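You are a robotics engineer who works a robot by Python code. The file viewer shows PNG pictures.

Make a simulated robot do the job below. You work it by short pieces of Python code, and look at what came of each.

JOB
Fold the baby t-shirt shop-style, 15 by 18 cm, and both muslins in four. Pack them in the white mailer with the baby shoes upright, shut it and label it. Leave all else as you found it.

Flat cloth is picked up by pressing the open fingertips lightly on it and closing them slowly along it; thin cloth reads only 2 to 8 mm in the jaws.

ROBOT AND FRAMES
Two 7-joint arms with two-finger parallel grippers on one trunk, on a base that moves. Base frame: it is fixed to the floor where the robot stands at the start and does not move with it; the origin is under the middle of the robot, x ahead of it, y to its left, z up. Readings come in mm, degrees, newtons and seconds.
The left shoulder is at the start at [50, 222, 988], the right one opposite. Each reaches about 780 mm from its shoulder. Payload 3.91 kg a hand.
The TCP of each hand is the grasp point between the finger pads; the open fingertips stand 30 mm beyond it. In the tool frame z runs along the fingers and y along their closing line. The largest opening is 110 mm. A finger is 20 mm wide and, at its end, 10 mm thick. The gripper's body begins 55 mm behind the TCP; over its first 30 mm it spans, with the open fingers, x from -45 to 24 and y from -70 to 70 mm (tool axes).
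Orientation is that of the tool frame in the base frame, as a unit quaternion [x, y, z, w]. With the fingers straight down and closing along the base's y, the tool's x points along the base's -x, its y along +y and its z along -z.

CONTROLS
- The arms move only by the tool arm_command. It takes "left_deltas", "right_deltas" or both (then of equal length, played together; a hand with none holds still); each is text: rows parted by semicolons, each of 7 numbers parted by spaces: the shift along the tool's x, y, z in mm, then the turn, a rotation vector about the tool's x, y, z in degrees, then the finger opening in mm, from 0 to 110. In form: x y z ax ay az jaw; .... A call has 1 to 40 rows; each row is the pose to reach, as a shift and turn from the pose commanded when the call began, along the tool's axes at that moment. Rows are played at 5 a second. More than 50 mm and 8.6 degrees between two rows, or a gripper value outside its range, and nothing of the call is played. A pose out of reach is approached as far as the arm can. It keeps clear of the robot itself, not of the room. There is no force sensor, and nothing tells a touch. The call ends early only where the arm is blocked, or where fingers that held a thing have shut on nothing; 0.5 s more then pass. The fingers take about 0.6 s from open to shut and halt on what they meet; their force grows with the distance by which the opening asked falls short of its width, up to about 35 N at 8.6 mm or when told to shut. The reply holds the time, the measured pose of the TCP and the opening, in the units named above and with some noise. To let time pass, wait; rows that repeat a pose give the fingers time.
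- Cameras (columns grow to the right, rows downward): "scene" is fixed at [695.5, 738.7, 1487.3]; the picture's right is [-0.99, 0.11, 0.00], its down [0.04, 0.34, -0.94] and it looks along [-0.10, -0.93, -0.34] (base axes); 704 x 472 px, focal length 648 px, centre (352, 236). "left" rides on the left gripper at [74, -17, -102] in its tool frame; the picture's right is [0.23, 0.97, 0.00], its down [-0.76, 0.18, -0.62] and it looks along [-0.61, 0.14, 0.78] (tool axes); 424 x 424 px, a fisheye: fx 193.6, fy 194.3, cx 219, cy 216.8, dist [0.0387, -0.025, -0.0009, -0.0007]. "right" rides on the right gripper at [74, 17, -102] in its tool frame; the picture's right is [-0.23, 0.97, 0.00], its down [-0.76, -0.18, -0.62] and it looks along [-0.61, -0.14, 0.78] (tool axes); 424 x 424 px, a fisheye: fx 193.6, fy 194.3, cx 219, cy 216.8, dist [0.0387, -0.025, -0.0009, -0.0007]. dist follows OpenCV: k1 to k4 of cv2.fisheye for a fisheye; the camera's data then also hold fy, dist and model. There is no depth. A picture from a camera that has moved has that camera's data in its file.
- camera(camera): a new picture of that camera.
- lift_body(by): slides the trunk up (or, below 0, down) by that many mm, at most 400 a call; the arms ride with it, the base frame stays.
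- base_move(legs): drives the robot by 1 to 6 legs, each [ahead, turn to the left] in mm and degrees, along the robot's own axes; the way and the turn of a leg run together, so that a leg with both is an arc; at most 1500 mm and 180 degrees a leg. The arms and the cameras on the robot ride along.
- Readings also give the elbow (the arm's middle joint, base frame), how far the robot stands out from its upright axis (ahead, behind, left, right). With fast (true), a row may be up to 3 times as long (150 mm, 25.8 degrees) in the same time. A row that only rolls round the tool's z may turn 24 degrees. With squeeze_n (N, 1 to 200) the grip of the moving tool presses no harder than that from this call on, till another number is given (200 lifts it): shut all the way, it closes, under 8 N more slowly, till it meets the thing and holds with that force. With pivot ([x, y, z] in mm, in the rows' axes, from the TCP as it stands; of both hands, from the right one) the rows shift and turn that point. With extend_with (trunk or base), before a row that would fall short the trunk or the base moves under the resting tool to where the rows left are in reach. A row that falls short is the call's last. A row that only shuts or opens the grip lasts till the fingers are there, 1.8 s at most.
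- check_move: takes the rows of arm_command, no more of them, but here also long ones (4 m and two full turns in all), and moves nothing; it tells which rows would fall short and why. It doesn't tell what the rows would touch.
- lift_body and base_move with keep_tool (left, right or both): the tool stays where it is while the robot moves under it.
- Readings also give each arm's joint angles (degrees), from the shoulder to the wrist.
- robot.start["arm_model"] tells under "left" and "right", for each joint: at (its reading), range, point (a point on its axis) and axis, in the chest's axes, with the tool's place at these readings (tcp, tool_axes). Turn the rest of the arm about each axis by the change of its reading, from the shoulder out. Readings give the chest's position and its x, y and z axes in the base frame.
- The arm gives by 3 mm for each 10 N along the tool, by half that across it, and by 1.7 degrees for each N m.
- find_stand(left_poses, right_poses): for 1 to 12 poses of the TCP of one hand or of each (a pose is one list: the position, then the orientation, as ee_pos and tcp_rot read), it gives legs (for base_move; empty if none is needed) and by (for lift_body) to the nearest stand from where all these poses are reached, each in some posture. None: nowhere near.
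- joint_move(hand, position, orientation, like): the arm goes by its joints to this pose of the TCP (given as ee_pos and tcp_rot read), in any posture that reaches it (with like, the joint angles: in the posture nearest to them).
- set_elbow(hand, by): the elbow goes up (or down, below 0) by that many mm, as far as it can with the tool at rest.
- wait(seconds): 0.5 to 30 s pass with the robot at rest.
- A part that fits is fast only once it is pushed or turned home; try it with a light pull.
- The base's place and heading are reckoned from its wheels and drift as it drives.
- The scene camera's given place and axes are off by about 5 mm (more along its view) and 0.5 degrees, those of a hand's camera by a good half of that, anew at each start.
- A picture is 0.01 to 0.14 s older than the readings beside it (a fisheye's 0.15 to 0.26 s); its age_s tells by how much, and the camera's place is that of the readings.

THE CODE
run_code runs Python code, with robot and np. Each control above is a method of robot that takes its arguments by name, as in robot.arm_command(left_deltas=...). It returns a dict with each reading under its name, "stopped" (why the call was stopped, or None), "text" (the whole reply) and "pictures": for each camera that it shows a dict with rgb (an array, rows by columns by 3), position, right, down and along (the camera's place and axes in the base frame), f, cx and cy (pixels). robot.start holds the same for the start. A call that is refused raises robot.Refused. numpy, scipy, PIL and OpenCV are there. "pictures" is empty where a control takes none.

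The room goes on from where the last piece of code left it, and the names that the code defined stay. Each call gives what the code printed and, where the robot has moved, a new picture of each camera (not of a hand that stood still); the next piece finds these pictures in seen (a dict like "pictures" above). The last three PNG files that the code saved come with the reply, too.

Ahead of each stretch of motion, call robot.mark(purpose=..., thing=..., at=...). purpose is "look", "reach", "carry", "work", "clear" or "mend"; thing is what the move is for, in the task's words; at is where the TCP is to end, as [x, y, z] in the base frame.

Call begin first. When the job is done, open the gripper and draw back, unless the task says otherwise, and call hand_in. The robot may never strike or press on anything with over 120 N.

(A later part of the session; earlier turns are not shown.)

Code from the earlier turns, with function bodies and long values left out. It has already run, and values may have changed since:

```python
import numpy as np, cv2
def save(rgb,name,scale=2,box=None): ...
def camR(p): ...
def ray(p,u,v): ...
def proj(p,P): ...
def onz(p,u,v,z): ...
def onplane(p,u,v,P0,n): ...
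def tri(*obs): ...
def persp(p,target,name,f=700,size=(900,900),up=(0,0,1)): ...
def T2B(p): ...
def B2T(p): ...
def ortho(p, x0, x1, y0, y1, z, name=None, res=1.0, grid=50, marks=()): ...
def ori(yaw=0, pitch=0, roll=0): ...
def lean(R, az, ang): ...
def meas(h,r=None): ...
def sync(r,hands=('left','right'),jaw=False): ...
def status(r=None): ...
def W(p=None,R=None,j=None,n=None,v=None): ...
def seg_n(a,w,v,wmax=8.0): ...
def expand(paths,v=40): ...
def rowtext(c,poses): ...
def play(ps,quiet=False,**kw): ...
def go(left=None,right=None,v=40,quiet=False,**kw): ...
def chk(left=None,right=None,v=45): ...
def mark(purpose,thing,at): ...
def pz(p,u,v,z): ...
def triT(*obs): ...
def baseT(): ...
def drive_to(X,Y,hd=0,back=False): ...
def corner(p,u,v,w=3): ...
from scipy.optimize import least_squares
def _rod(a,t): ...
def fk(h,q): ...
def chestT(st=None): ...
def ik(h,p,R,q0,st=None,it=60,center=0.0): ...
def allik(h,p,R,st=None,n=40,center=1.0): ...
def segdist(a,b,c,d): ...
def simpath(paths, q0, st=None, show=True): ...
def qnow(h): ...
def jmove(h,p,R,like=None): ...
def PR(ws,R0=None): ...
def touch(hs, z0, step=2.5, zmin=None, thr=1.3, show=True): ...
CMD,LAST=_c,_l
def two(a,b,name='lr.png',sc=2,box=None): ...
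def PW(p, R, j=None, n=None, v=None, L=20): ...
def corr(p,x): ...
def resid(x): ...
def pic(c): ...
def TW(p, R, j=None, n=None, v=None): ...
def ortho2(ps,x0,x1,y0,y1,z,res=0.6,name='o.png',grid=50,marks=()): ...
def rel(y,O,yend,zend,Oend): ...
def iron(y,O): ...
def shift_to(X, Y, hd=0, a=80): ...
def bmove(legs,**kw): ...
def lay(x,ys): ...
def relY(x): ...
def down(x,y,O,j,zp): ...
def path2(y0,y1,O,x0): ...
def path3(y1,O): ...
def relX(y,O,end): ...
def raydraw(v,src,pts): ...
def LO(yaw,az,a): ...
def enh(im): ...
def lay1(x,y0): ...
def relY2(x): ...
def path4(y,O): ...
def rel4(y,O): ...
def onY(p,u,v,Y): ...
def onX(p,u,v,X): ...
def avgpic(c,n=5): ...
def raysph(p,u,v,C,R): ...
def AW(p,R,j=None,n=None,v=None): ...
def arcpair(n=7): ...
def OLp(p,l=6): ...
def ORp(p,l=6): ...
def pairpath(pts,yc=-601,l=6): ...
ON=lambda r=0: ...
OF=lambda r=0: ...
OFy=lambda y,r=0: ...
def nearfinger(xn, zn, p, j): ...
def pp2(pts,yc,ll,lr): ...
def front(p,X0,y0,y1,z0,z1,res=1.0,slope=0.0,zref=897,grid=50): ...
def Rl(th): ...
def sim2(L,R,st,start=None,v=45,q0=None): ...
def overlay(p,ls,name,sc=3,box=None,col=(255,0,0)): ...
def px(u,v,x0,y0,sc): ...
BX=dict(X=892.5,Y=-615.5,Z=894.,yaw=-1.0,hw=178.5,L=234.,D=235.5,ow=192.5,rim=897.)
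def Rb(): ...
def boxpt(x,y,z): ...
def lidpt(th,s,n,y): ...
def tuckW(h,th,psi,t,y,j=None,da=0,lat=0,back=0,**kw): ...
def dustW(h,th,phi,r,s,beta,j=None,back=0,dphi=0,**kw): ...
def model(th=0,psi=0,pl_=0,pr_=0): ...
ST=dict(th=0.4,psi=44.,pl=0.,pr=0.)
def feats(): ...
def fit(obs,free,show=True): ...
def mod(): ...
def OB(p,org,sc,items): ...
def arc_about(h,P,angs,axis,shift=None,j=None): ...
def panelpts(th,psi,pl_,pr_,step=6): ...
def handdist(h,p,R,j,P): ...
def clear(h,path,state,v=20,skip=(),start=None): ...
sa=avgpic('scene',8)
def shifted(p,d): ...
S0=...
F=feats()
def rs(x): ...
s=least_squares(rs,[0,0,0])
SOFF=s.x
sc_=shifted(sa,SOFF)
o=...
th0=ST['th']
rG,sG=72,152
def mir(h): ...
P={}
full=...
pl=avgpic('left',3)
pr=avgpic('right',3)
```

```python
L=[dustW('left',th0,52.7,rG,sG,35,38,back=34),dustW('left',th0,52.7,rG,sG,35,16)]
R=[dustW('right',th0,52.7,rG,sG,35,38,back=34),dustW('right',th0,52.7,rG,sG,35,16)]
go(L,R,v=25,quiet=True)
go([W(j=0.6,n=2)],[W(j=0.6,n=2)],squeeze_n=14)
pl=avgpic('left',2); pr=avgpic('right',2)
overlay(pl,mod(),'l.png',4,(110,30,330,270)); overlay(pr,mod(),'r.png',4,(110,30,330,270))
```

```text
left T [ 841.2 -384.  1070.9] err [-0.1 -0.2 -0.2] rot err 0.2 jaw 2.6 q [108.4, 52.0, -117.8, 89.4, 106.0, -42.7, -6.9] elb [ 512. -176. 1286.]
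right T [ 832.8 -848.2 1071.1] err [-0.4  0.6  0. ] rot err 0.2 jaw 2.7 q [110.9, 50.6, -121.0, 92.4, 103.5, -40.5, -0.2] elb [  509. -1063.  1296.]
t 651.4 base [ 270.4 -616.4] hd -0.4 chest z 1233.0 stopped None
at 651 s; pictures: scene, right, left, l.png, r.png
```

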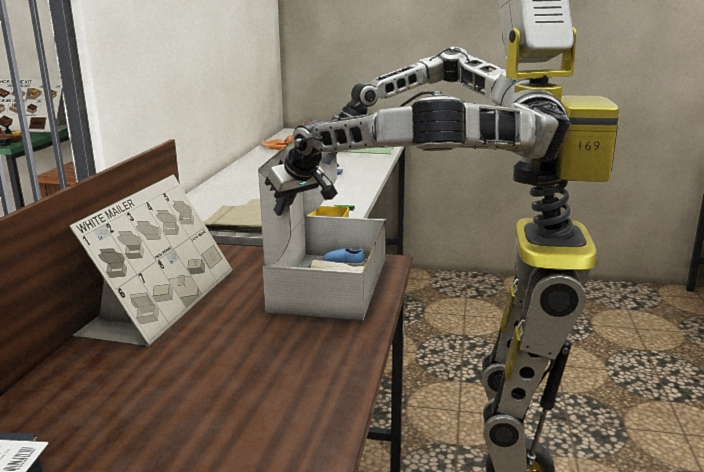

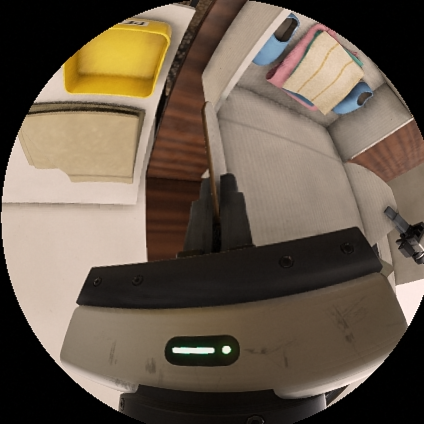

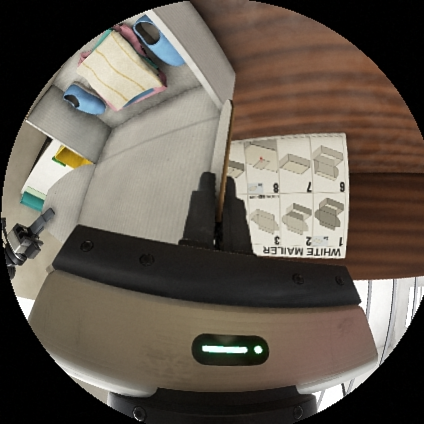

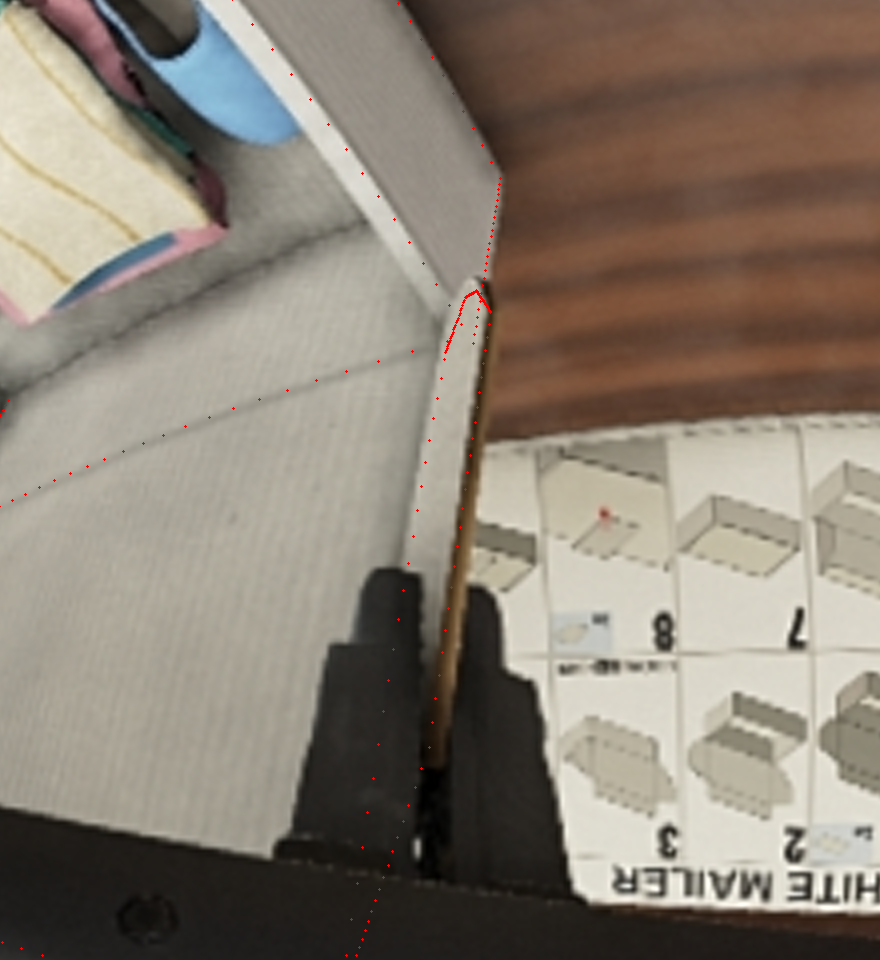

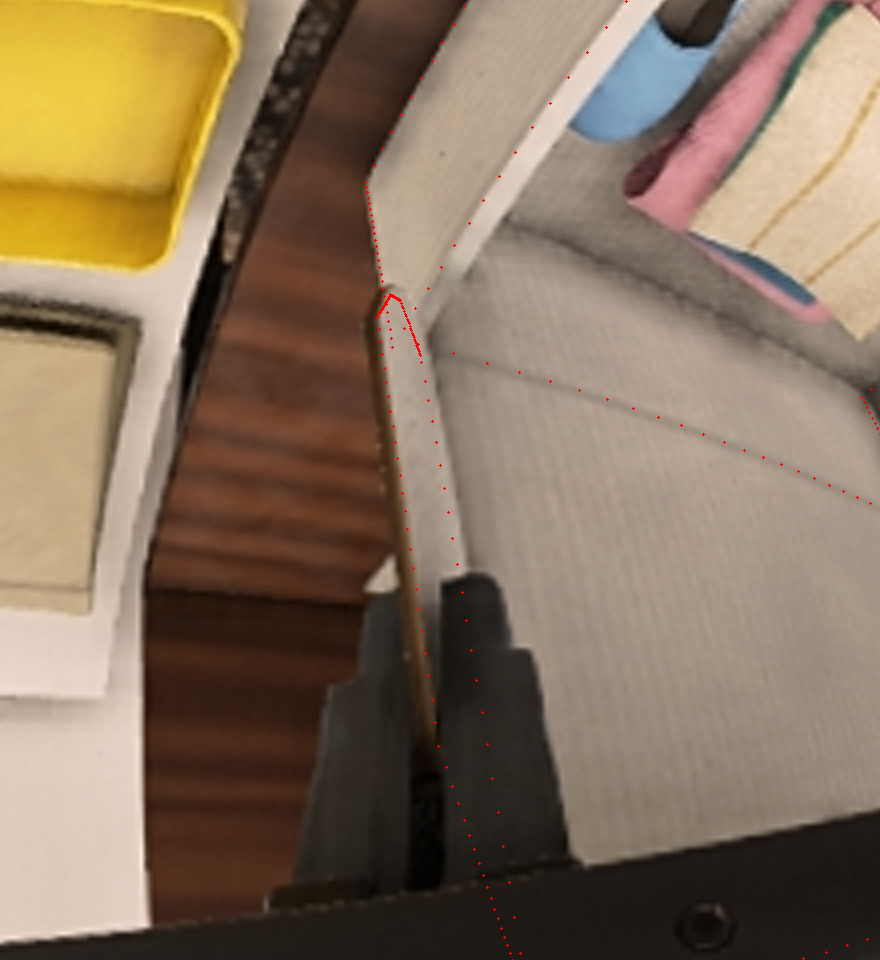

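```python
mark('work','dust flaps and lid',dustW('left',53,95,rG,sG,35)['p'])
seq=[(th0,60),(th0,68),(th0,76),(th0,84),(th0,91),(2,95),(7,95),(12,95),(17,95),(21,95)]
L=[dustW('left',t,p,rG,sG,35) for t,p in seq]; R=[dustW('right',t,p,rG,sG,35) for t,p in seq]
try: go(L,R,v=40)
except RuntimeError: pass
pl=avgpic('left',2); pr=avgpic('right',2); sa=avgpic('scene',3); ST.update(th=21,pl=95,pr=95)
overlay(pl,mod(),'l.png',2.5,(0,0,424,300)); overlay(pr,mod(),'r.png',2.5,(0,0,424,300)); overlay(shifted(sa,SOFF),mod(),'s.png',4,(200,60,450,330))
```

```text
left T [ 764.  -444.6 1028. ] err [ 0.3 -0.4  1. ] rot err 0.5 jaw 2.9 q [101.5, 44.6, -125.1, 124.8, 19.2, -69.6, 111.4] elb [ 543. -202. 1265.]
right T [ 757.8 -784.9 1027.8] err [0.  0.8 0.8] rot err 0.3 jaw 2.9 q [101.6, 40.1, -124.9, 124.7, 21.4, -73.6, 114.7] elb [  552. -1023.  1269.]
t 654.1 base [ 270.4 -616.4] hd -0.4 chest z 1231.8 stopped None
at 654 s; pictures: scene, right, left, l.png, r.png, s.png
```

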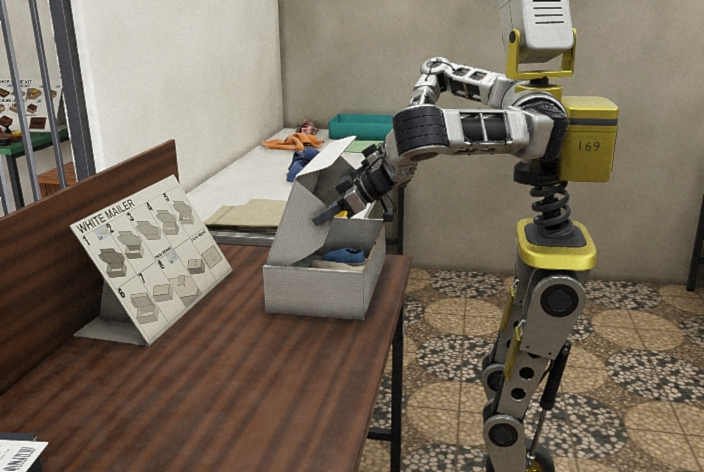

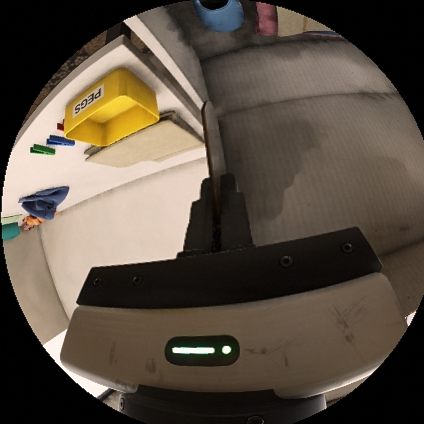

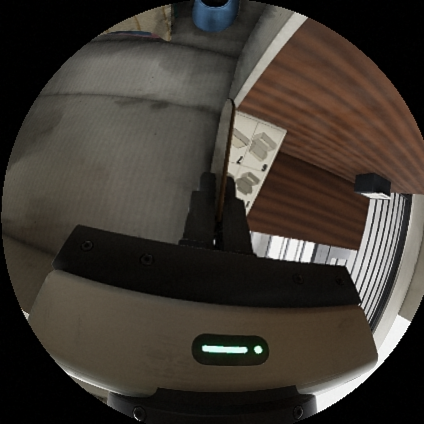

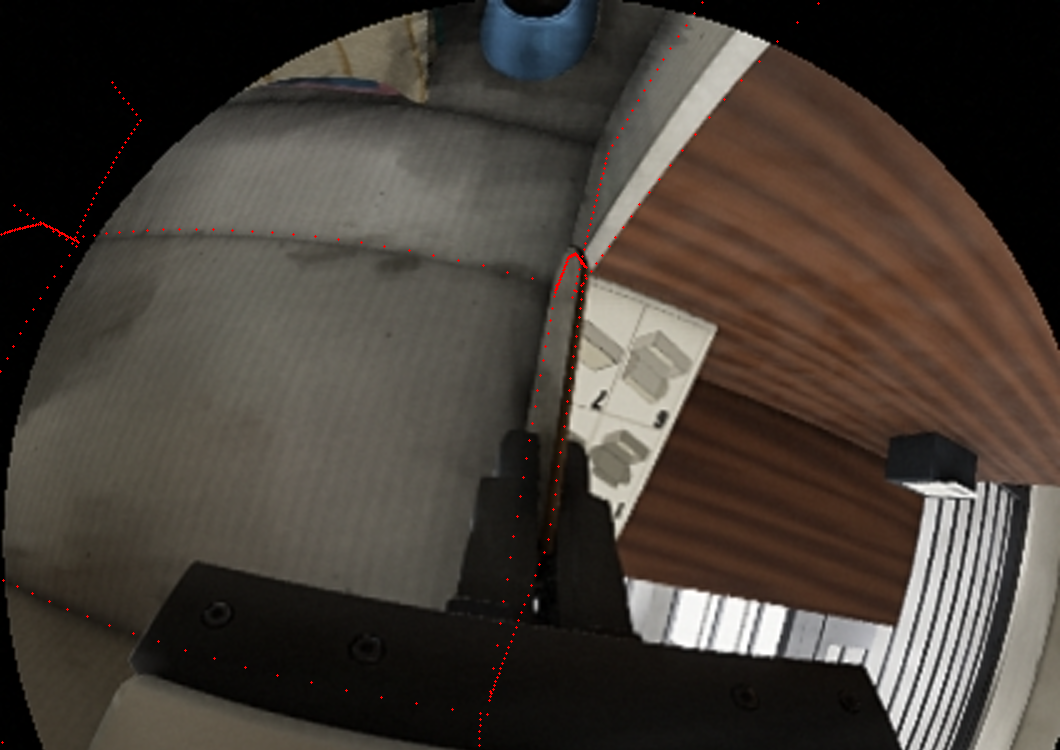

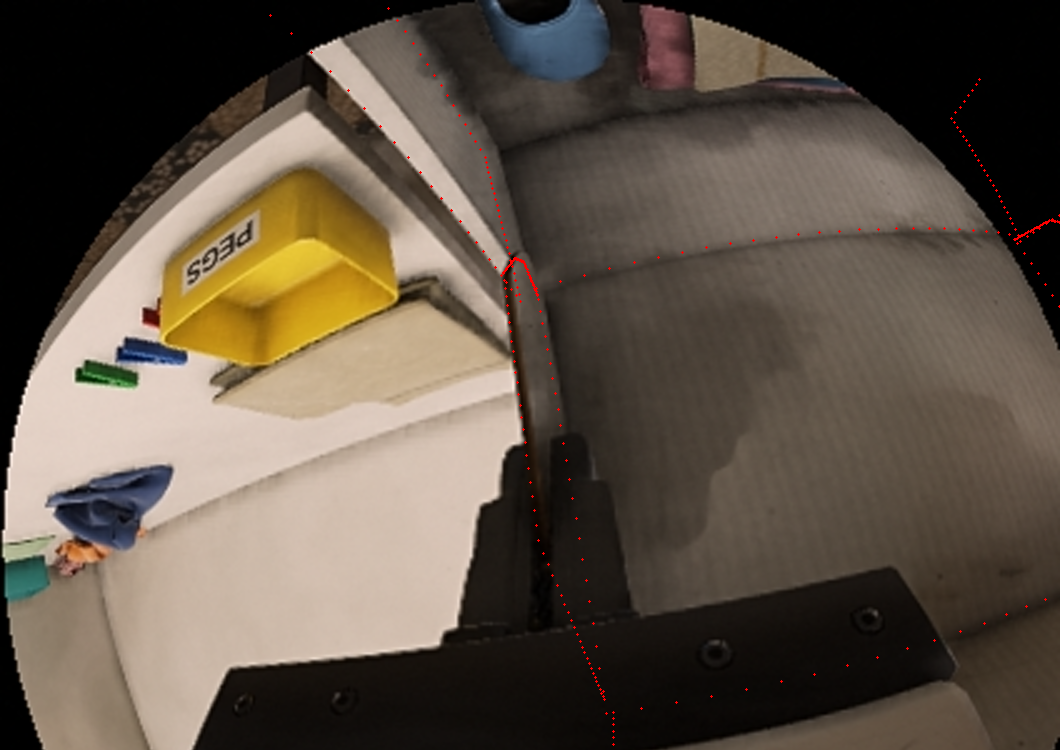

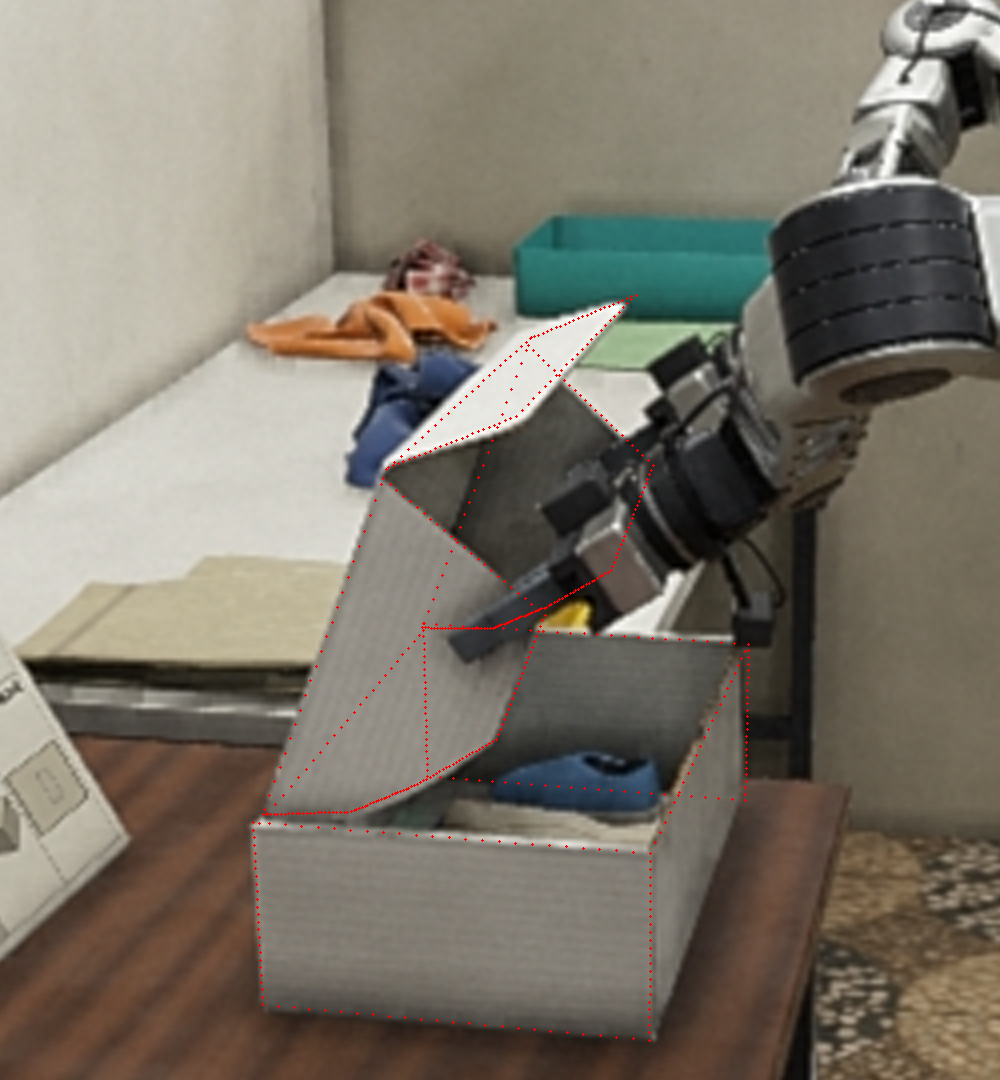

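```python
seq=[(26,95),(31,95),(36,95),(41,95),(46,94.5),(50,94),(54,93)]
for t,p in seq:
    w=dustW('left',t,p,rG,sG,35,3); PP=panelpts(t,45,p,p); print(t,{k:round(v_,0) for k,v_ in handdist('left',w['p'],w['R'],3,PP['box']).items()})
L=[dustW('left',t,p,rG,sG,35) for t,p in seq]; R=[dustW('right',t,p,rG,sG,35) for t,p in seq]
c=chk(L,R)
if 'every row' in c['text']:
    try: go(L,R,v=40)
    except RuntimeError: pass
    pl=avgpic('left',2); pr=avgpic('right',2); sa=avgpic('scene',3); ST.update(th=54,pl=93,pr=93)
    overlay(pl,mod(),'l.png',2.5,(0,0,424,300)); overlay(pr,mod(),'r.png',2.5,(0,0,424,300)); overlay(shifted(sa,SOFF),mod(),'s.png',5,(240,130,450,330))
```

```text
26 {'fing': np.float64(91.0), 'body': np.float64(120.0), 'cam': np.float64(87.0), 'wrist': np.float64(134.0)}
31 {'fing': np.float64(79.0), 'body': np.float64(100.0), 'cam': np.float64(70.0), 'wrist': np.float64(115.0)}
36 {'fing': np.float64(66.0), 'body': np.float64(80.0), 'cam': np.float64(57.0), 'wrist': np.float64(99.0)}
41 {'fing': np.float64(52.0), 'body': np.float64(59.0), 'cam': np.float64(50.0), 'wrist': np.float64(86.0)}
46 {'fing': np.float64(39.0), 'body': np.float64(39.0), 'cam': np.float64(47.0), 'wrist': np.float64(77.0)}
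50 {'fing': np.float64(27.0), 'body': np.float64(25.0), 'cam': np.float64(45.0), 'wrist': np.float64(74.0)}
54 {'fing': np.float64(16.0), 'body': np.float64(15.0), 'cam': np.float64(45.0), 'wrist': np.float64(74.0)}
check(7 rows): every row is in reach
left T [ 715.  -440.8  926.9] err [ 0.2 -0.5  1.2] rot err 0.5 jaw 2.9 q [60.0, 41.5, -122.6, 110.0, -45.8, -91.7, 127.2] elb [ 518. -215. 1106.]
right T [ 708.4 -787.4  925.8] err [-0.4  0.5  0.1] rot err 0.5 jaw 2.7 q [58.3, 38.3, -120.9, 109.7, -44.7, -94.4, 124.9] elb [  519. -1015.  1095.]
t 655.9 base [ 270.4 -616.4] hd -0.4 chest z 1232.0 stopped None
at 656 s; pictures: scene, right, left, l.png, r.png, s.png
```

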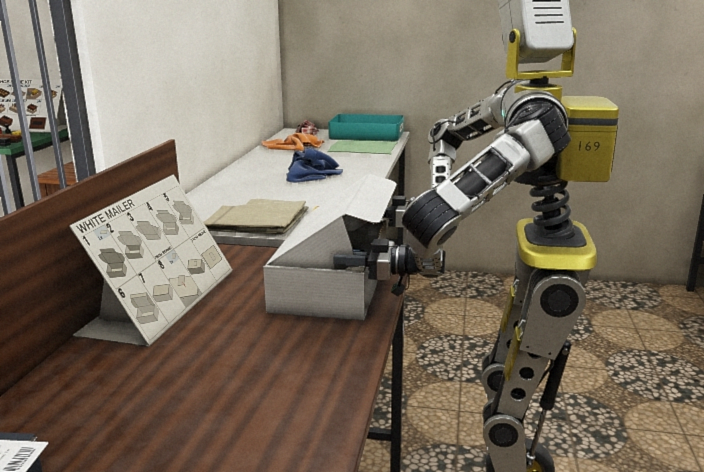

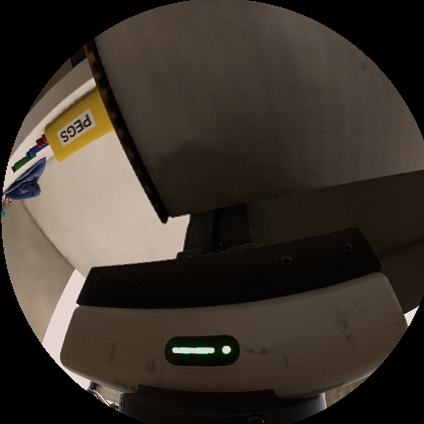

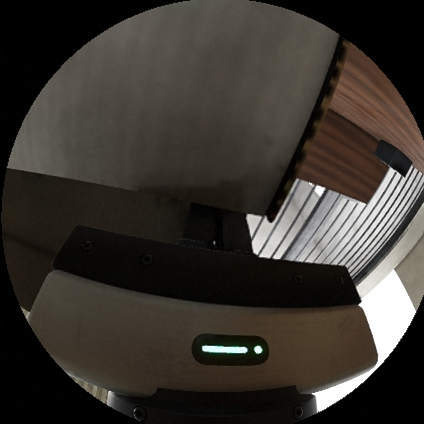

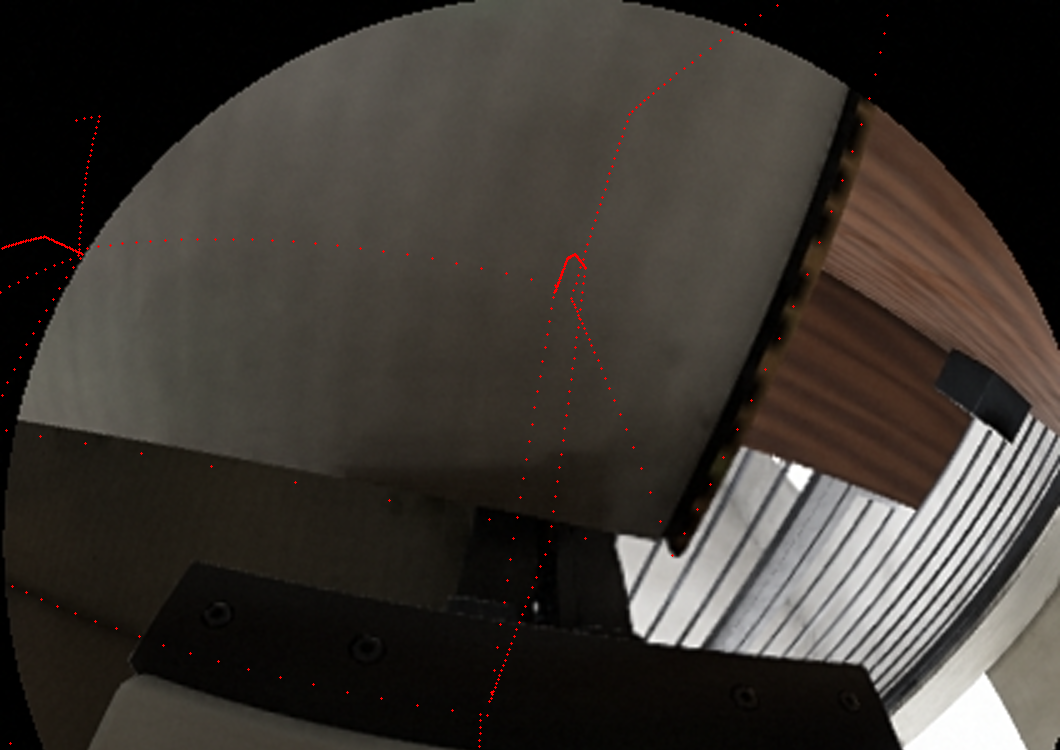

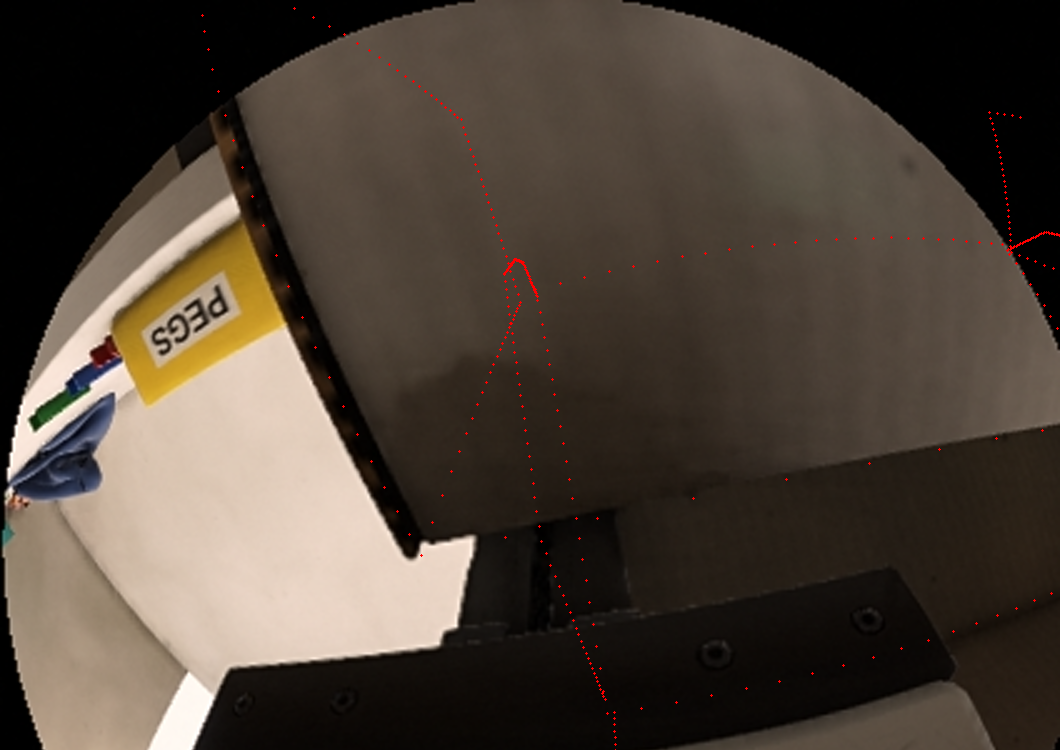

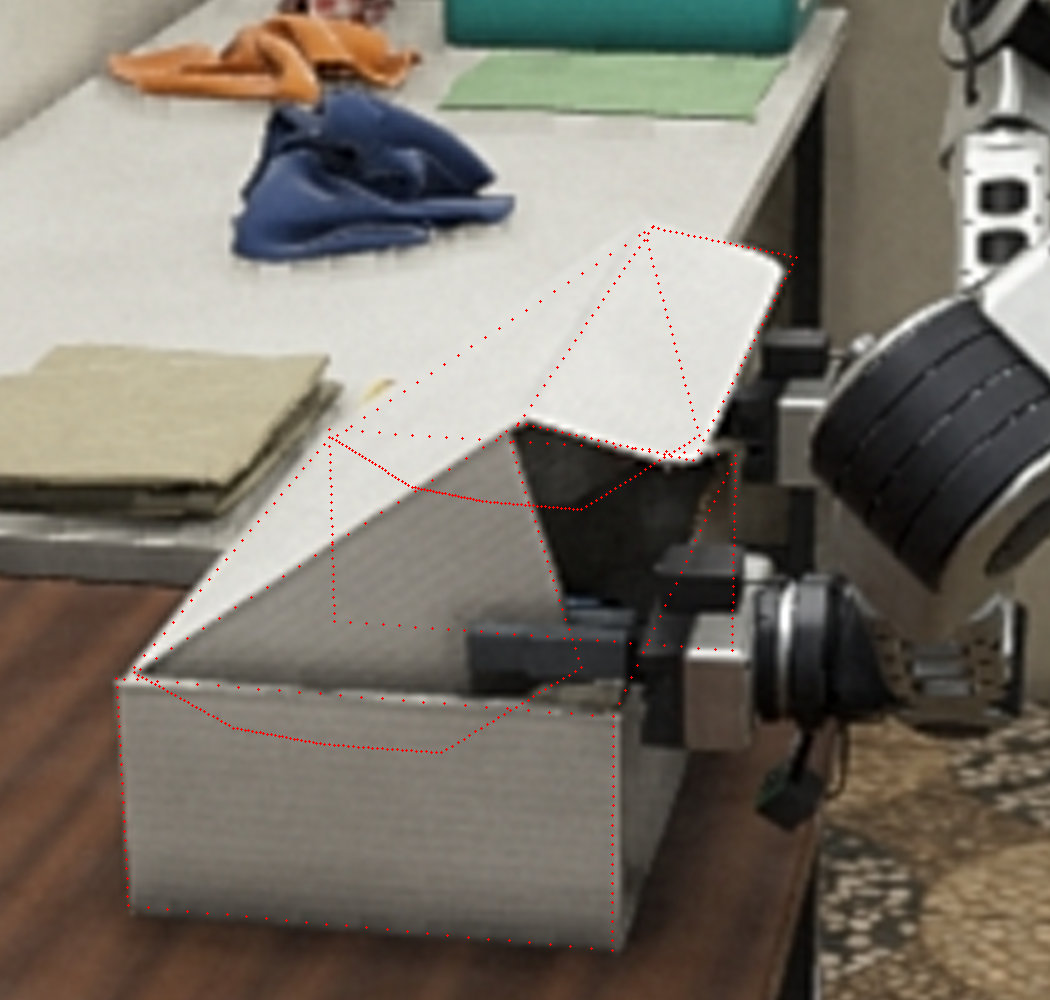

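```python
BX.update(X=905.7); ST.update(th=54,psi=45,pl=92,pr=92)
def RR(yaw,pitch,lat): return Rb()*Rl(pitch)*lean(ori(yaw),90,lat)
def tipcorners(R,j): return R.apply([[x,y,0] for x in (-10,10) for y in (-j/2-10,-j/2,j/2,j/2+10)])
def touchW(P,nrm,R,j,gap=0,**kw):
    # fingertips placed so that their foremost corner(s) lie at P on a surface with outward normal nrm
    C=tipcorners(R,j); d=C@nrm; c=C[d<d.min()+0.3].mean(0)
    return AW(np.array(P)-c+nrm*gap,R,j,**kw)
def pressW(th,s,y,R,j=1,gap=0,**kw):
    nrm=(Rb()*Rl(th)).apply([1,0,0]); return touchW(lidpt(th,s,-1.5,y),nrm,R,j,gap,**kw)
def guideW(th,psi,t,y,pitch,j=60,gap=0,**kw):
    Ra=Rb()*Rl(th+psi); nrm=Ra.apply([1,0,0]); P=lidpt(th,BX['L'],0,y)+Ra.apply([1.5,0,t])
    return touchW(P,nrm,Rb()*ori(0,pitch),j,gap,**kw)
RP=RR(90,0,18); sP,yP=82,-12
p0,R0,_=CMD['right']
Rw=[W(p0+np.array([0,-1.5,0]),R0,22,n=2),W(p0+R0.apply([0,0,-64])+np.array([0,-4,3]),R0,24),
    AW([672,-850,945],RR(18,84,8),20),AW([712,-868,1025],RR(45,62,16),12),AW([785,-790,1050],RR(75,28,20),1),pressW(54,sP,yP-25,RR(88,6,19),1,gap=55),pressW(54,sP,yP,RP,1,gap=8)]
clear('right',Rw[1:],(54,45,90,90),v=8,start=(Rw[1]['p'],Rw[1]['R'],24))
c=chk(None,Rw+[pressW(t,sP,yP,RP) for t in (54,70,90)])
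ps_=expand({'right':Rw},45); simpath({'right':ps_['right']},{'right':qnow('right')})
w=pressW(54,sP,yP,RP); print(w['p'],{k:round(v_,1) for k,v_ in handdist('right',w['p'],w['R'],1,panelpts(54,45,90,90,2)['lid']).items()})
```

```text
right 69 rows; [((np.float64(9.8), 68), ('lid', 'fing')), ((np.float64(13.1), 2), ('dr', 'fing')), ((np.float64(19.8), 0), ('box', 'fing')), ((np.float64(30.6), 30), ('tuck', 'fing')), ((np.float64(36.2), 17), ('tuck', 'body')), ((np.float64(36.5), 68), ('lid', 'body'))]
check(26 rows): every row is in reach
0  r e0 q[-3, 31, -43, 110, -73, -49, 97] el[317, -982, 968]
1  r e0 q[-3, 31, -43, 110, -73, -49, 97] el[317, -982, 968]
2  r e0 q[-8, 33, -44, 114, -76, -52, 98] el[295, -991, 974]
3  r e0 q[-12, 35, -46, 118, -79, -55, 99] el[277, -1002, 983]
4  r e0 q[-12, 43, -45, 122, -75, -53, 95] el[283, -1036, 1007]
5  r e0 q[-11, 52, -46, 124, -71, -52, 93] el[293, -1069, 1039]
6  r e0 q[-9, 62, -48, 126, -68, -51, 92] el[305, -1098, 1078]
7  r e0 q[-5, 69, -46, 132, -54, -47, 82] el[319, -1115, 1110]
8  r e0 q[3, 76, -47, 135, -39, -44, 72] el[333, -1128, 1146]
9  r e1 q[9, 81, -44, 137, -19, -39, 58] el[339, -1135, 1175]
10  r e1 q[14, 84, -40, 138, 6, -36, 37] el[341, -1138, 1193]
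11  r e0 q[24, 78, -40, 135, 30, -42, 12] el[361, -1131, 1168]
12  r e0 q[35, 71, -43, 130, 46, -50, -4] el[391, -1120, 1150]
13  r e0 q[49, 66, -51, 125, 57, -58, -13] el[428, -1108, 1151]
14  r e0 q[63, 61, -62, 118, 66, -63, -19] el[464, -1094, 1167]
15  r e0 q[73, 55, -69, 110, 74, -67, -26] el[497, -1076, 1185]
16  r e0 q[76, 47, -72, 101, 76, -69, -28] el[529, -1047, 1185]
17  r e0 q[78, 38, -75, 91, 79, -70, -32] el[557, -1014, 1186]
18  r e0 q[79, 29, -76, 79, 82, -72, -37] el[581, -974, 1186]
19  r e0 q[80, 20, -77, 64, 85, -74, -44] el[600, -927, 1187]
20  r e0 q[82, 8, -77, 44, 88, -76, -54] el[612, -865, 1193]
21  r e0 q[80, 5, -77, 43, 88, -77, -54] el[612, -854, 1184]
22  r e0 q[78, 3, -78, 40, 89, -78, -55] el[610, -841, 1176]
[ 850.5 -628.3  975. ] {'fing': np.float64(1.6), 'body': np.float64(28.5), 'cam': np.float64(57.0), 'wrist': np.float64(88.5)}
at 656 s; pictures: scene
```

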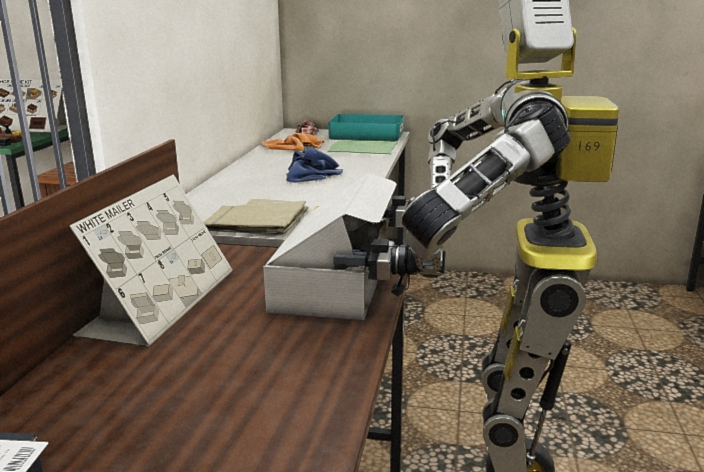

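```python
for w in Rw[4:]: w['j']=0
mark('clear','right dust flap',Rw[1]['p'])
try:
    go(None,Rw[:2],v=32,quiet=True)
    sa=pic('scene'); overlay(shifted(sa,SOFF),mod(),'s0.png',4,(240,130,450,330))
    mark('reach','mailer lid',pressW(54,sP,yP,RP,0)['p'])
    go(None,Rw[2:],v=45)
except RuntimeError: pass
pr=avgpic('right',2); sa=avgpic('scene',3)
overlay(pr,mod(),'r.png',2.5,(0,0,424,300)); overlay(shifted(sa,SOFF),mod(),'s.png',5,(240,130,450,330))
```

```text
left T [ 714.7 -440.6  926.3] err [-0.2 -0.3  0.6] rot err 0.4 jaw 2.7 q [60.0, 41.4, -122.7, 109.8, -45.8, -91.6, 127.4] elb [ 519. -216. 1106.]
right T [ 854.6 -627.7  981.3] err [-0.7  0.6 -0.2] rot err 0.2 jaw 0.0 q [87.6, 2.9, -104.6, 40.8, 114.8, -68.1, -56.2] elb [ 616. -840. 1216.]
t 662.1 base [ 270.4 -616.4] hd -0.4 chest z 1233.1 stopped None
at 662 s; pictures: scene, right, left, s0.png, r.png, s.png
```

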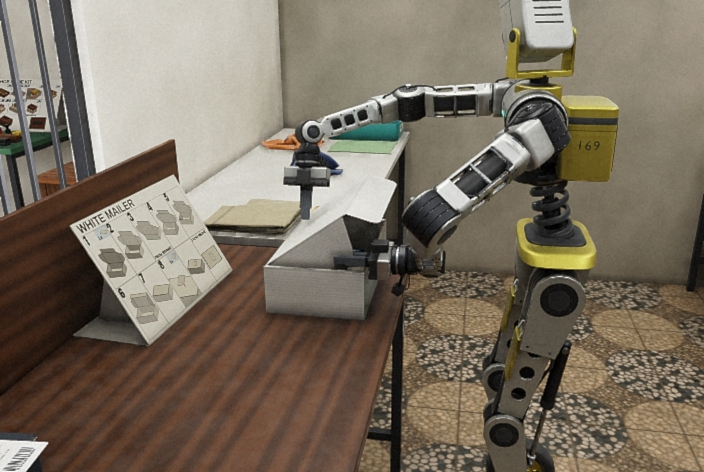

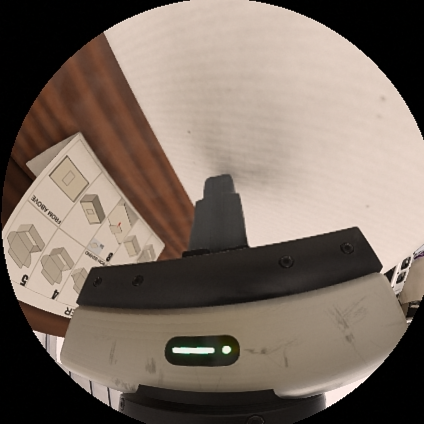

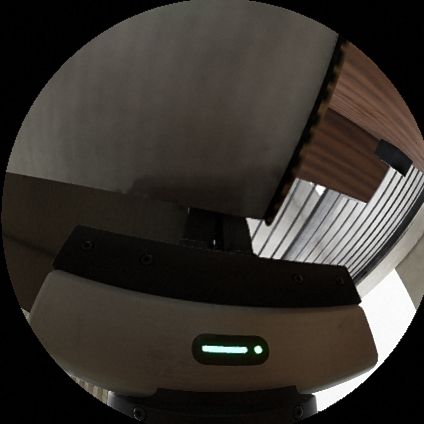

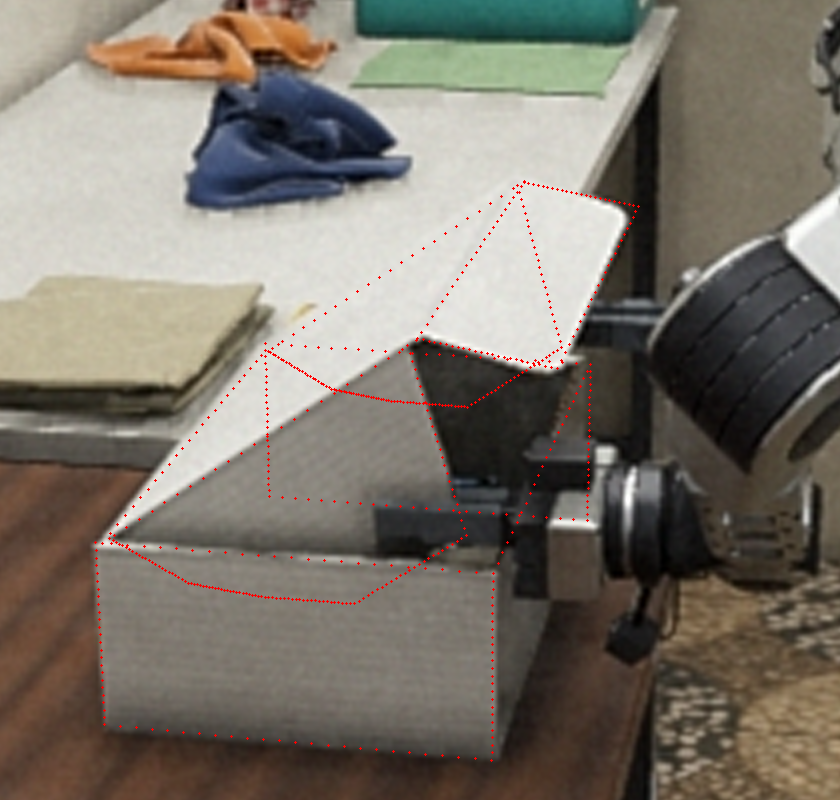

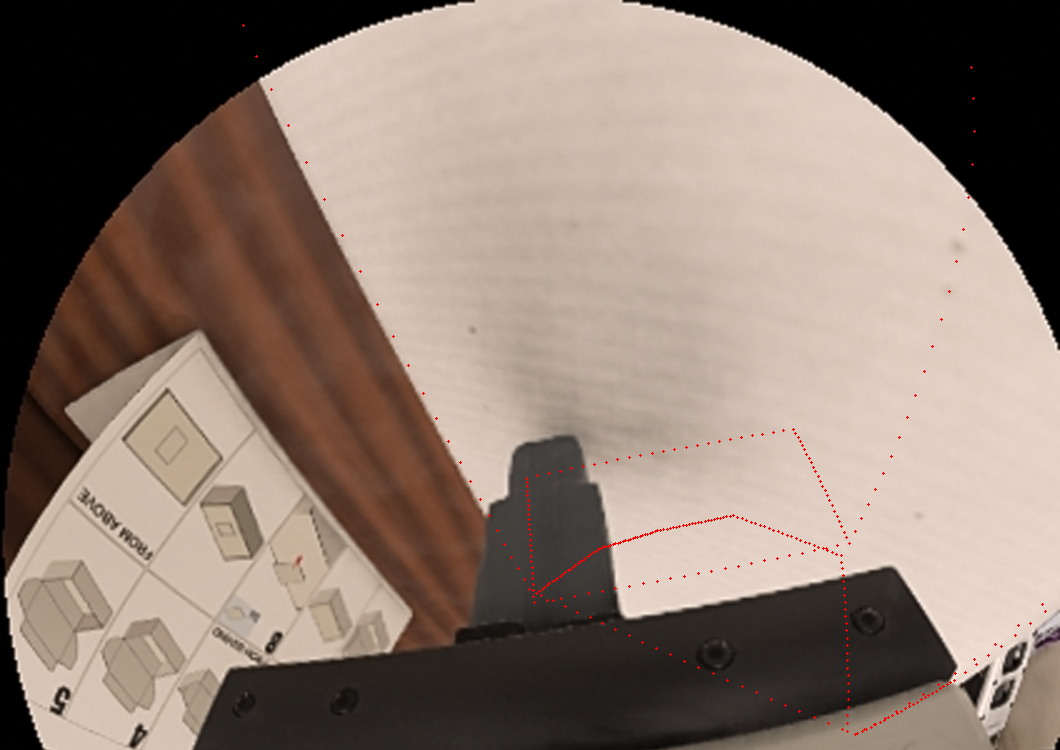

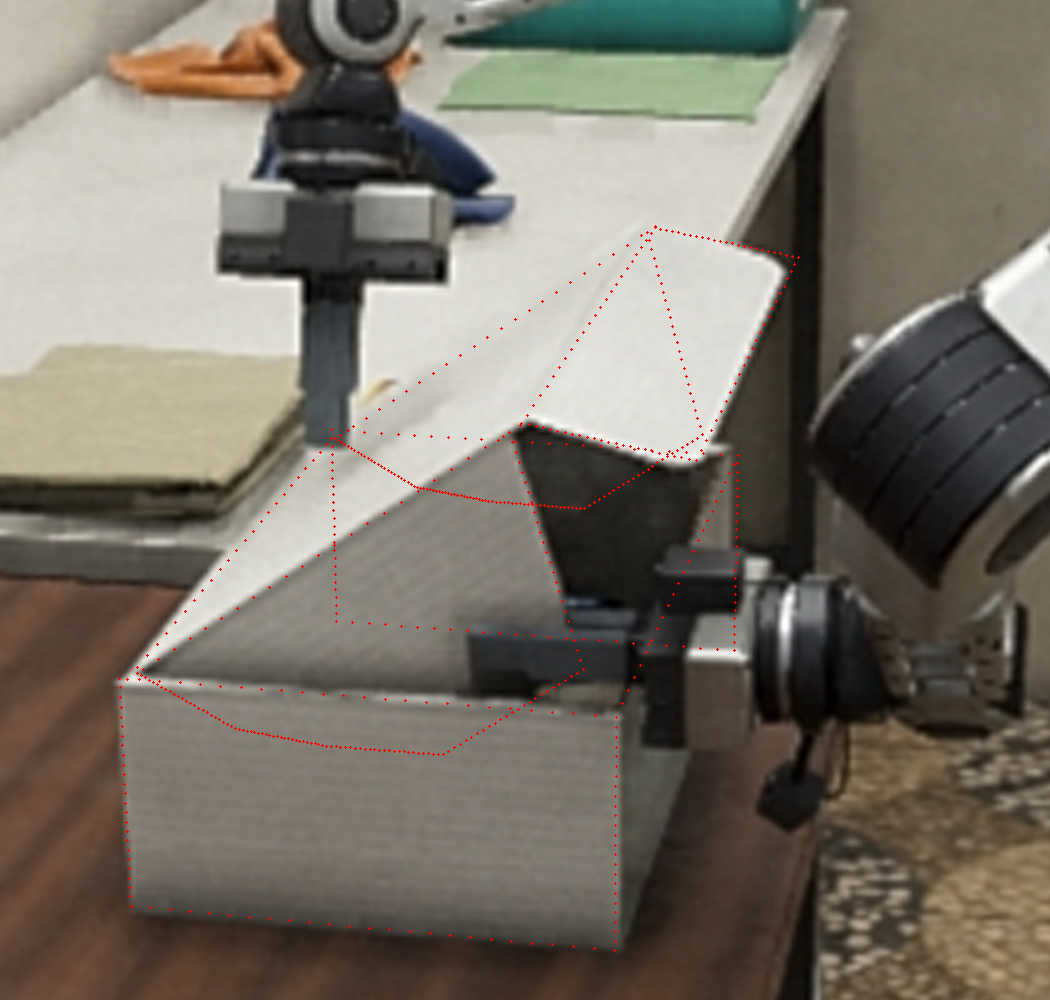

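```python
def RL(yaw,pitch,lat): return Rb()*Rl(pitch)*lean(ori(yaw),-90,lat)
yG=-8
p0,R0,_=CMD['left']
Lw=[W(p0+np.array([0,1.5,0]),R0,22,n=2),W(p0+R0.apply([0,0,-64])+np.array([0,4,3]),R0,24),
    AW([678,-380,950],RL(0,82,8),30),AW([705,-372,1035],RL(0,52,20),40),AW([685,-470,1075],RL(0,24,12),52),guideW(54,45,60,yG+15,9,60,gap=35),guideW(54,45,60,yG,7,60,gap=12)]
clear('left',Lw[1:],(54,45,90,90),v=8,start=(Lw[1]['p'],Lw[1]['R'],24))
TS=[(54,46,60,7),(54.5,55,60,14),(55,65,60,21),(56,75,60,28),(57,85,60,35),(58.5,95,60,42),(60,104,60,49),(62,112,60,55)]
TS2=[(66,113,60,55),(70,111,50,55),(74,107,36,55)]
Lg=[guideW(t,p,tt,yG,pi) for t,p,tt,pi in TS+TS2]; Rg=[pressW(t,sP,yP,RP,0,gap=-1) for t,p,tt,pi in TS+TS2]
c=chk(Lw+Lg,[pressW(54,sP,yP,RP,0,gap=-1)]+[W()]*(len(Lw)-1)+Rg,v=50)
sim2(Lw+Lg,[pressW(54,sP,yP,RP,0,gap=-1)]+[W()]*(len(Lw)-1)+Rg,None,v=50)
for (t,p,tt,pi),w in list(zip(TS+TS2,Lg))[-4:]:
    PP=panelpts(t,p,90,90); print(t,{n:{k:round(float(v_)) for k,v_ in handdist('left',w['p'],w['R'],60,PP[n]).items()} for n in ('box','tuck')})
```

```text
left 62 rows; [((np.float64(13.6), 61), ('tuck', 'fing')), ((np.float64(14.3), 2), ('dl', 'fing')), ((np.float64(19.8), 0), ('box', 'fing')), ((np.float64(34.9), 27), ('lid', 'fing')), ((np.float64(42.1), 13), ('tuck', 'body')), ((np.float64(76.5), 0), ('box', 'body'))]
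check(30 rows): every row is in reach
0  l e0 q[-4, 33, -40, 110, -72, -46, 99] el[318, -246, 977] r e0 q[78, 4, -79, 42, 89, -77, -54] el[610, -844, 1175] d317
1  l e0 q[-5, 33, -40, 110, -73, -45, 99] el[316, -247, 976] r e0 q[77, 4, -79, 43, 88, -77, -53] el[609, -847, 1172] d314
2  l e0 q[-10, 35, -40, 115, -76, -48, 100] el[294, -238, 983] r e0 q[77, 4, -79, 43, 88, -77, -53] el[609, -847, 1172] d336
3  l e0 q[-13, 39, -44, 119, -78, -53, 103] el[283, -221, 996] r e0 q[77, 4, -79, 43, 88, -77, -53] el[609, -847, 1172] d359
4  l e0 q[-15, 50, -40, 124, -71, -48, 104] el[286, -177, 1036] r e0 q[77, 4, -79, 43, 88, -77, -53] el[609, -847, 1172] d378
5  l e0 q[-18, 63, -36, 128, -65, -44, 110] el[293, -139, 1089] r e0 q[77, 4, -79, 43, 88, -77, -53] el[609, -847, 1172] d400
6  l e0 q[-15, 70, -34, 133, -49, -42, 105] el[309, -122, 1122] r e0 q[77, 4, -79, 43, 88, -77, -53] el[609, -847, 1172] d394
7  l e1 q[-10, 78, -33, 136, -33, -39, 101] el[327, -109, 1160] r e0 q[77, 4, -79, 43, 88, -77, -53] el[609, -847, 1171] d389
8  l e1 q[1, 85, -37, 138, -15, -35, 97] el[339, -103, 1198] r e0 q[77, 4, -79, 43, 88, -77, -53] el[609, -847, 1171] d386
9  l e1 q[13, 90, -40, 138, 9, -30, 83] el[341, -101, 1222] r e0 q[77, 4, -79, 43, 88, -77, -53] el[609, -847, 1171] d385
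10  l e1 q[19, 91, -37, 136, 40, -30, 61] el[340, -101, 1231] r e0 q[77, 4, -78, 43, 88, -77, -53] el[609, -847, 1171] d385
11  l e1 q[30, 81, -37, 138, 54, -50, 53] el[366, -107, 1189] r e0 q[77, 4, -78, 43, 88, -77, -53] el[609, -847, 1171] d364
12  l e1 q[57, 74, -57, 137, 61, -64, 58] el[411, -118, 1188] r e0 q[77, 4, -78, 43, 88, -77, -53] el[609, -847, 1171] d345
13  l e0 q[79, 67, -75, 135, 68, -72, 65] el[455, -133, 1213] r e0 q[77, 4, -78, 43, 88, -77, -53] el[609, -847, 1171] d326
14  l e0 q[92, 59, -84, 130, 78, -76, 70] el[493, -156, 1242] r e0 q[77, 4, -78, 43, 88, -77, -53] el[609, -847, 1171] d307
15  l e0 q[101, 45, -92, 127, 82, -79, 80] el[541, -202, 1274] r e0 q[77, 4, -78, 43, 88, -77, -53] el[609, -847, 1171] d270
16  l e0 q[105, 32, -97, 120, 88, -80, 87] el[575, -259, 1299] r e0 q[77, 4, -78, 43, 88, -77, -53] el[609, -847, 1171] d228
17  l e0 q[107, 19, -99, 111, 95, -81, 90] el[596, -320, 1316] r e0 q[77, 4, -78, 43, 88, -77, -53] el[609, -847, 1171] d186
18  l e0 q[104, 16, -100, 109, 93, -80, 91] el[604, -336, 1299] r e0 q[77, 4, -78, 43, 88, -77, -53] el[609, -847, 1171] d177
19  l e0 q[101, 16, -100, 109, 91, -80, 92] el[607, -336, 1287] r e0 q[77, 4, -78, 43, 88, -77, -53] el[609, -847, 1171] d176
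20  l e0 q[100, 16, -101, 114, 81, -80, 98] el[609, -337, 1279] r e0 q[77, 4, -78, 43, 88, -77, -53] el[609, -848, 1171] d187
21  l e0 q[97, 15, -103, 118, 70, -82, 105] el[611, -341, 1267] r e0 q[77, 4, -78, 44, 88, -77, -53] el[609, -848, 1170] d196
22  l e0 q[95, 14, -106, 120, 59, -84, 111] el[614, -347, 1251] r e0 q[77, 5, -78, 44, 88, -77, -53] el[609, -849, 1169] d207
23  l e0 q[92, 13, -109, 122, 49, -87, 115] el[615, -355, 1235] r e0 q[77, 5, -78, 44, 88, -77, -53] el[608, -850, 1168] d218
24  l e0 q[88, 11, -113, 122, 38, -91, 119] el[616, -362, 1216] r e0 q[76, 5, -78, 45, 87, -76, -52] el[608, -851, 1167] d230
25  l e0 q[85, 9, -116, 121, 27, -94, 122] el[615, -370, 1196] r e0 q[76, 5, -78, 45, 87, -76, -52] el[608, -852, 1166] d242
26  l e0 q[80, 9, -119, 118, 18, -98, 122] el[611, -373, 1172] r e0 q[76, 5, -78, 46, 87, -76, -52] el[607, -853, 1164] d244
27  l e0 q[75, 10, -117, 117, 13, -98, 119] el[604, -366, 1146] r e0 q[75, 6, -79, 47, 87, -75, -52] el[606, -855, 1161] d245
28  l e0 q[73, 10, -117, 117, 12, -99, 119] el[601, -366, 1139] r e0 q[75, 6, -79, 48, 86, -75, -51] el[605, -857, 1158] d247
29  l e0 q[74, 9, -119, 117, 12, -99, 121] el[603, -370, 1142] r e0 q[74, 6, -78, 48, 86, -75, -51] el[604, -858, 1154] d250
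62 {'box': {'fing': 31, 'body': 95, 'cam': 125, 'wrist': 154}, 'tuck': {'fing': 3, 'body': 60, 'cam': 118, 'wrist': 118}}
66 {'box': {'fing': 16, 'body': 87, 'cam': 118, 'wrist': 147}, 'tuck': {'fing': 3, 'body': 55, 'cam': 114, 'wrist': 113}}
70 {'box': {'fing': 9, 'body': 87, 'cam': 118, 'wrist': 147}, 'tuck': {'fing': 2, 'body': 57, 'cam': 113, 'wrist': 117}}
74 {'box': {'fing': 7, 'body': 91, 'cam': 122, 'wrist': 151}, 'tuck': {'fing': 2, 'body': 65, 'cam': 113, 'wrist': 125}}
at 662 s; pictures: scene
```

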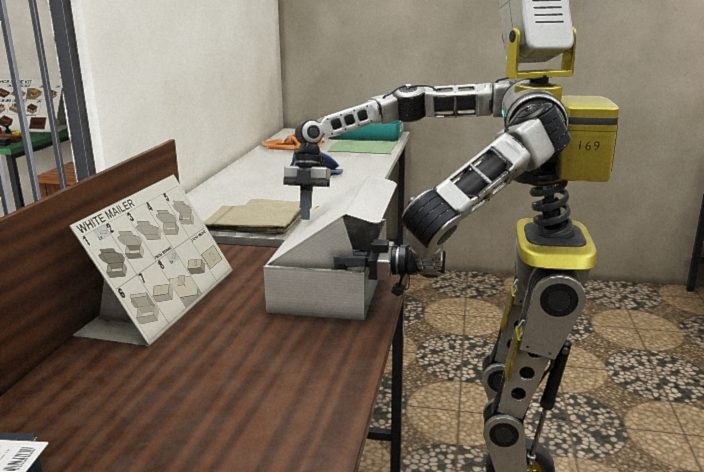

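```python
yG=3
Lw[-2:]=[guideW(54,45,60,yG+15,9,60,gap=35),guideW(54,45,60,yG,7,60,gap=12)]
try:
    mark('work','mailer lid',pressW(54,sP,yP,RP,0)['p'])
    go(None,[pressW(54,sP,yP,RP,0,gap=-1.2,v=6)],quiet=True)
    mark('clear','left dust flap',Lw[1]['p'])
    go(Lw[:2],None,v=32)
except RuntimeError: pass
pr=avgpic('right',2); sa=avgpic('scene',3); pl=avgpic('left',2)
overlay(pl,mod(),'l.png',2,(0,0,424,300)); overlay(shifted(sa,SOFF),mod(),'s.png',5,(240,130,450,330))
```

```text
left T [ 651.  -437.2  930.1] err [ 0.1 -0.1  0.2] rot err 0.4 jaw 25.0 q [49.5, 46.7, -118.7, 118.8, -55.4, -96.3, 121.0] elb [ 480. -195. 1084.]
right T [ 850.4 -628.2  975.5] err [1.1 0.  1.4] rot err 0.4 jaw 0.0 q [87.4, 4.1, -104.9, 43.5, 114.1, -66.8, -54.8] elb [ 616. -846. 1214.]
t 664.6 base [ 270.4 -616.4] hd -0.4 chest z 1232.6 stopped None
at 665 s; pictures: scene, right, left, l.png, s.png
```

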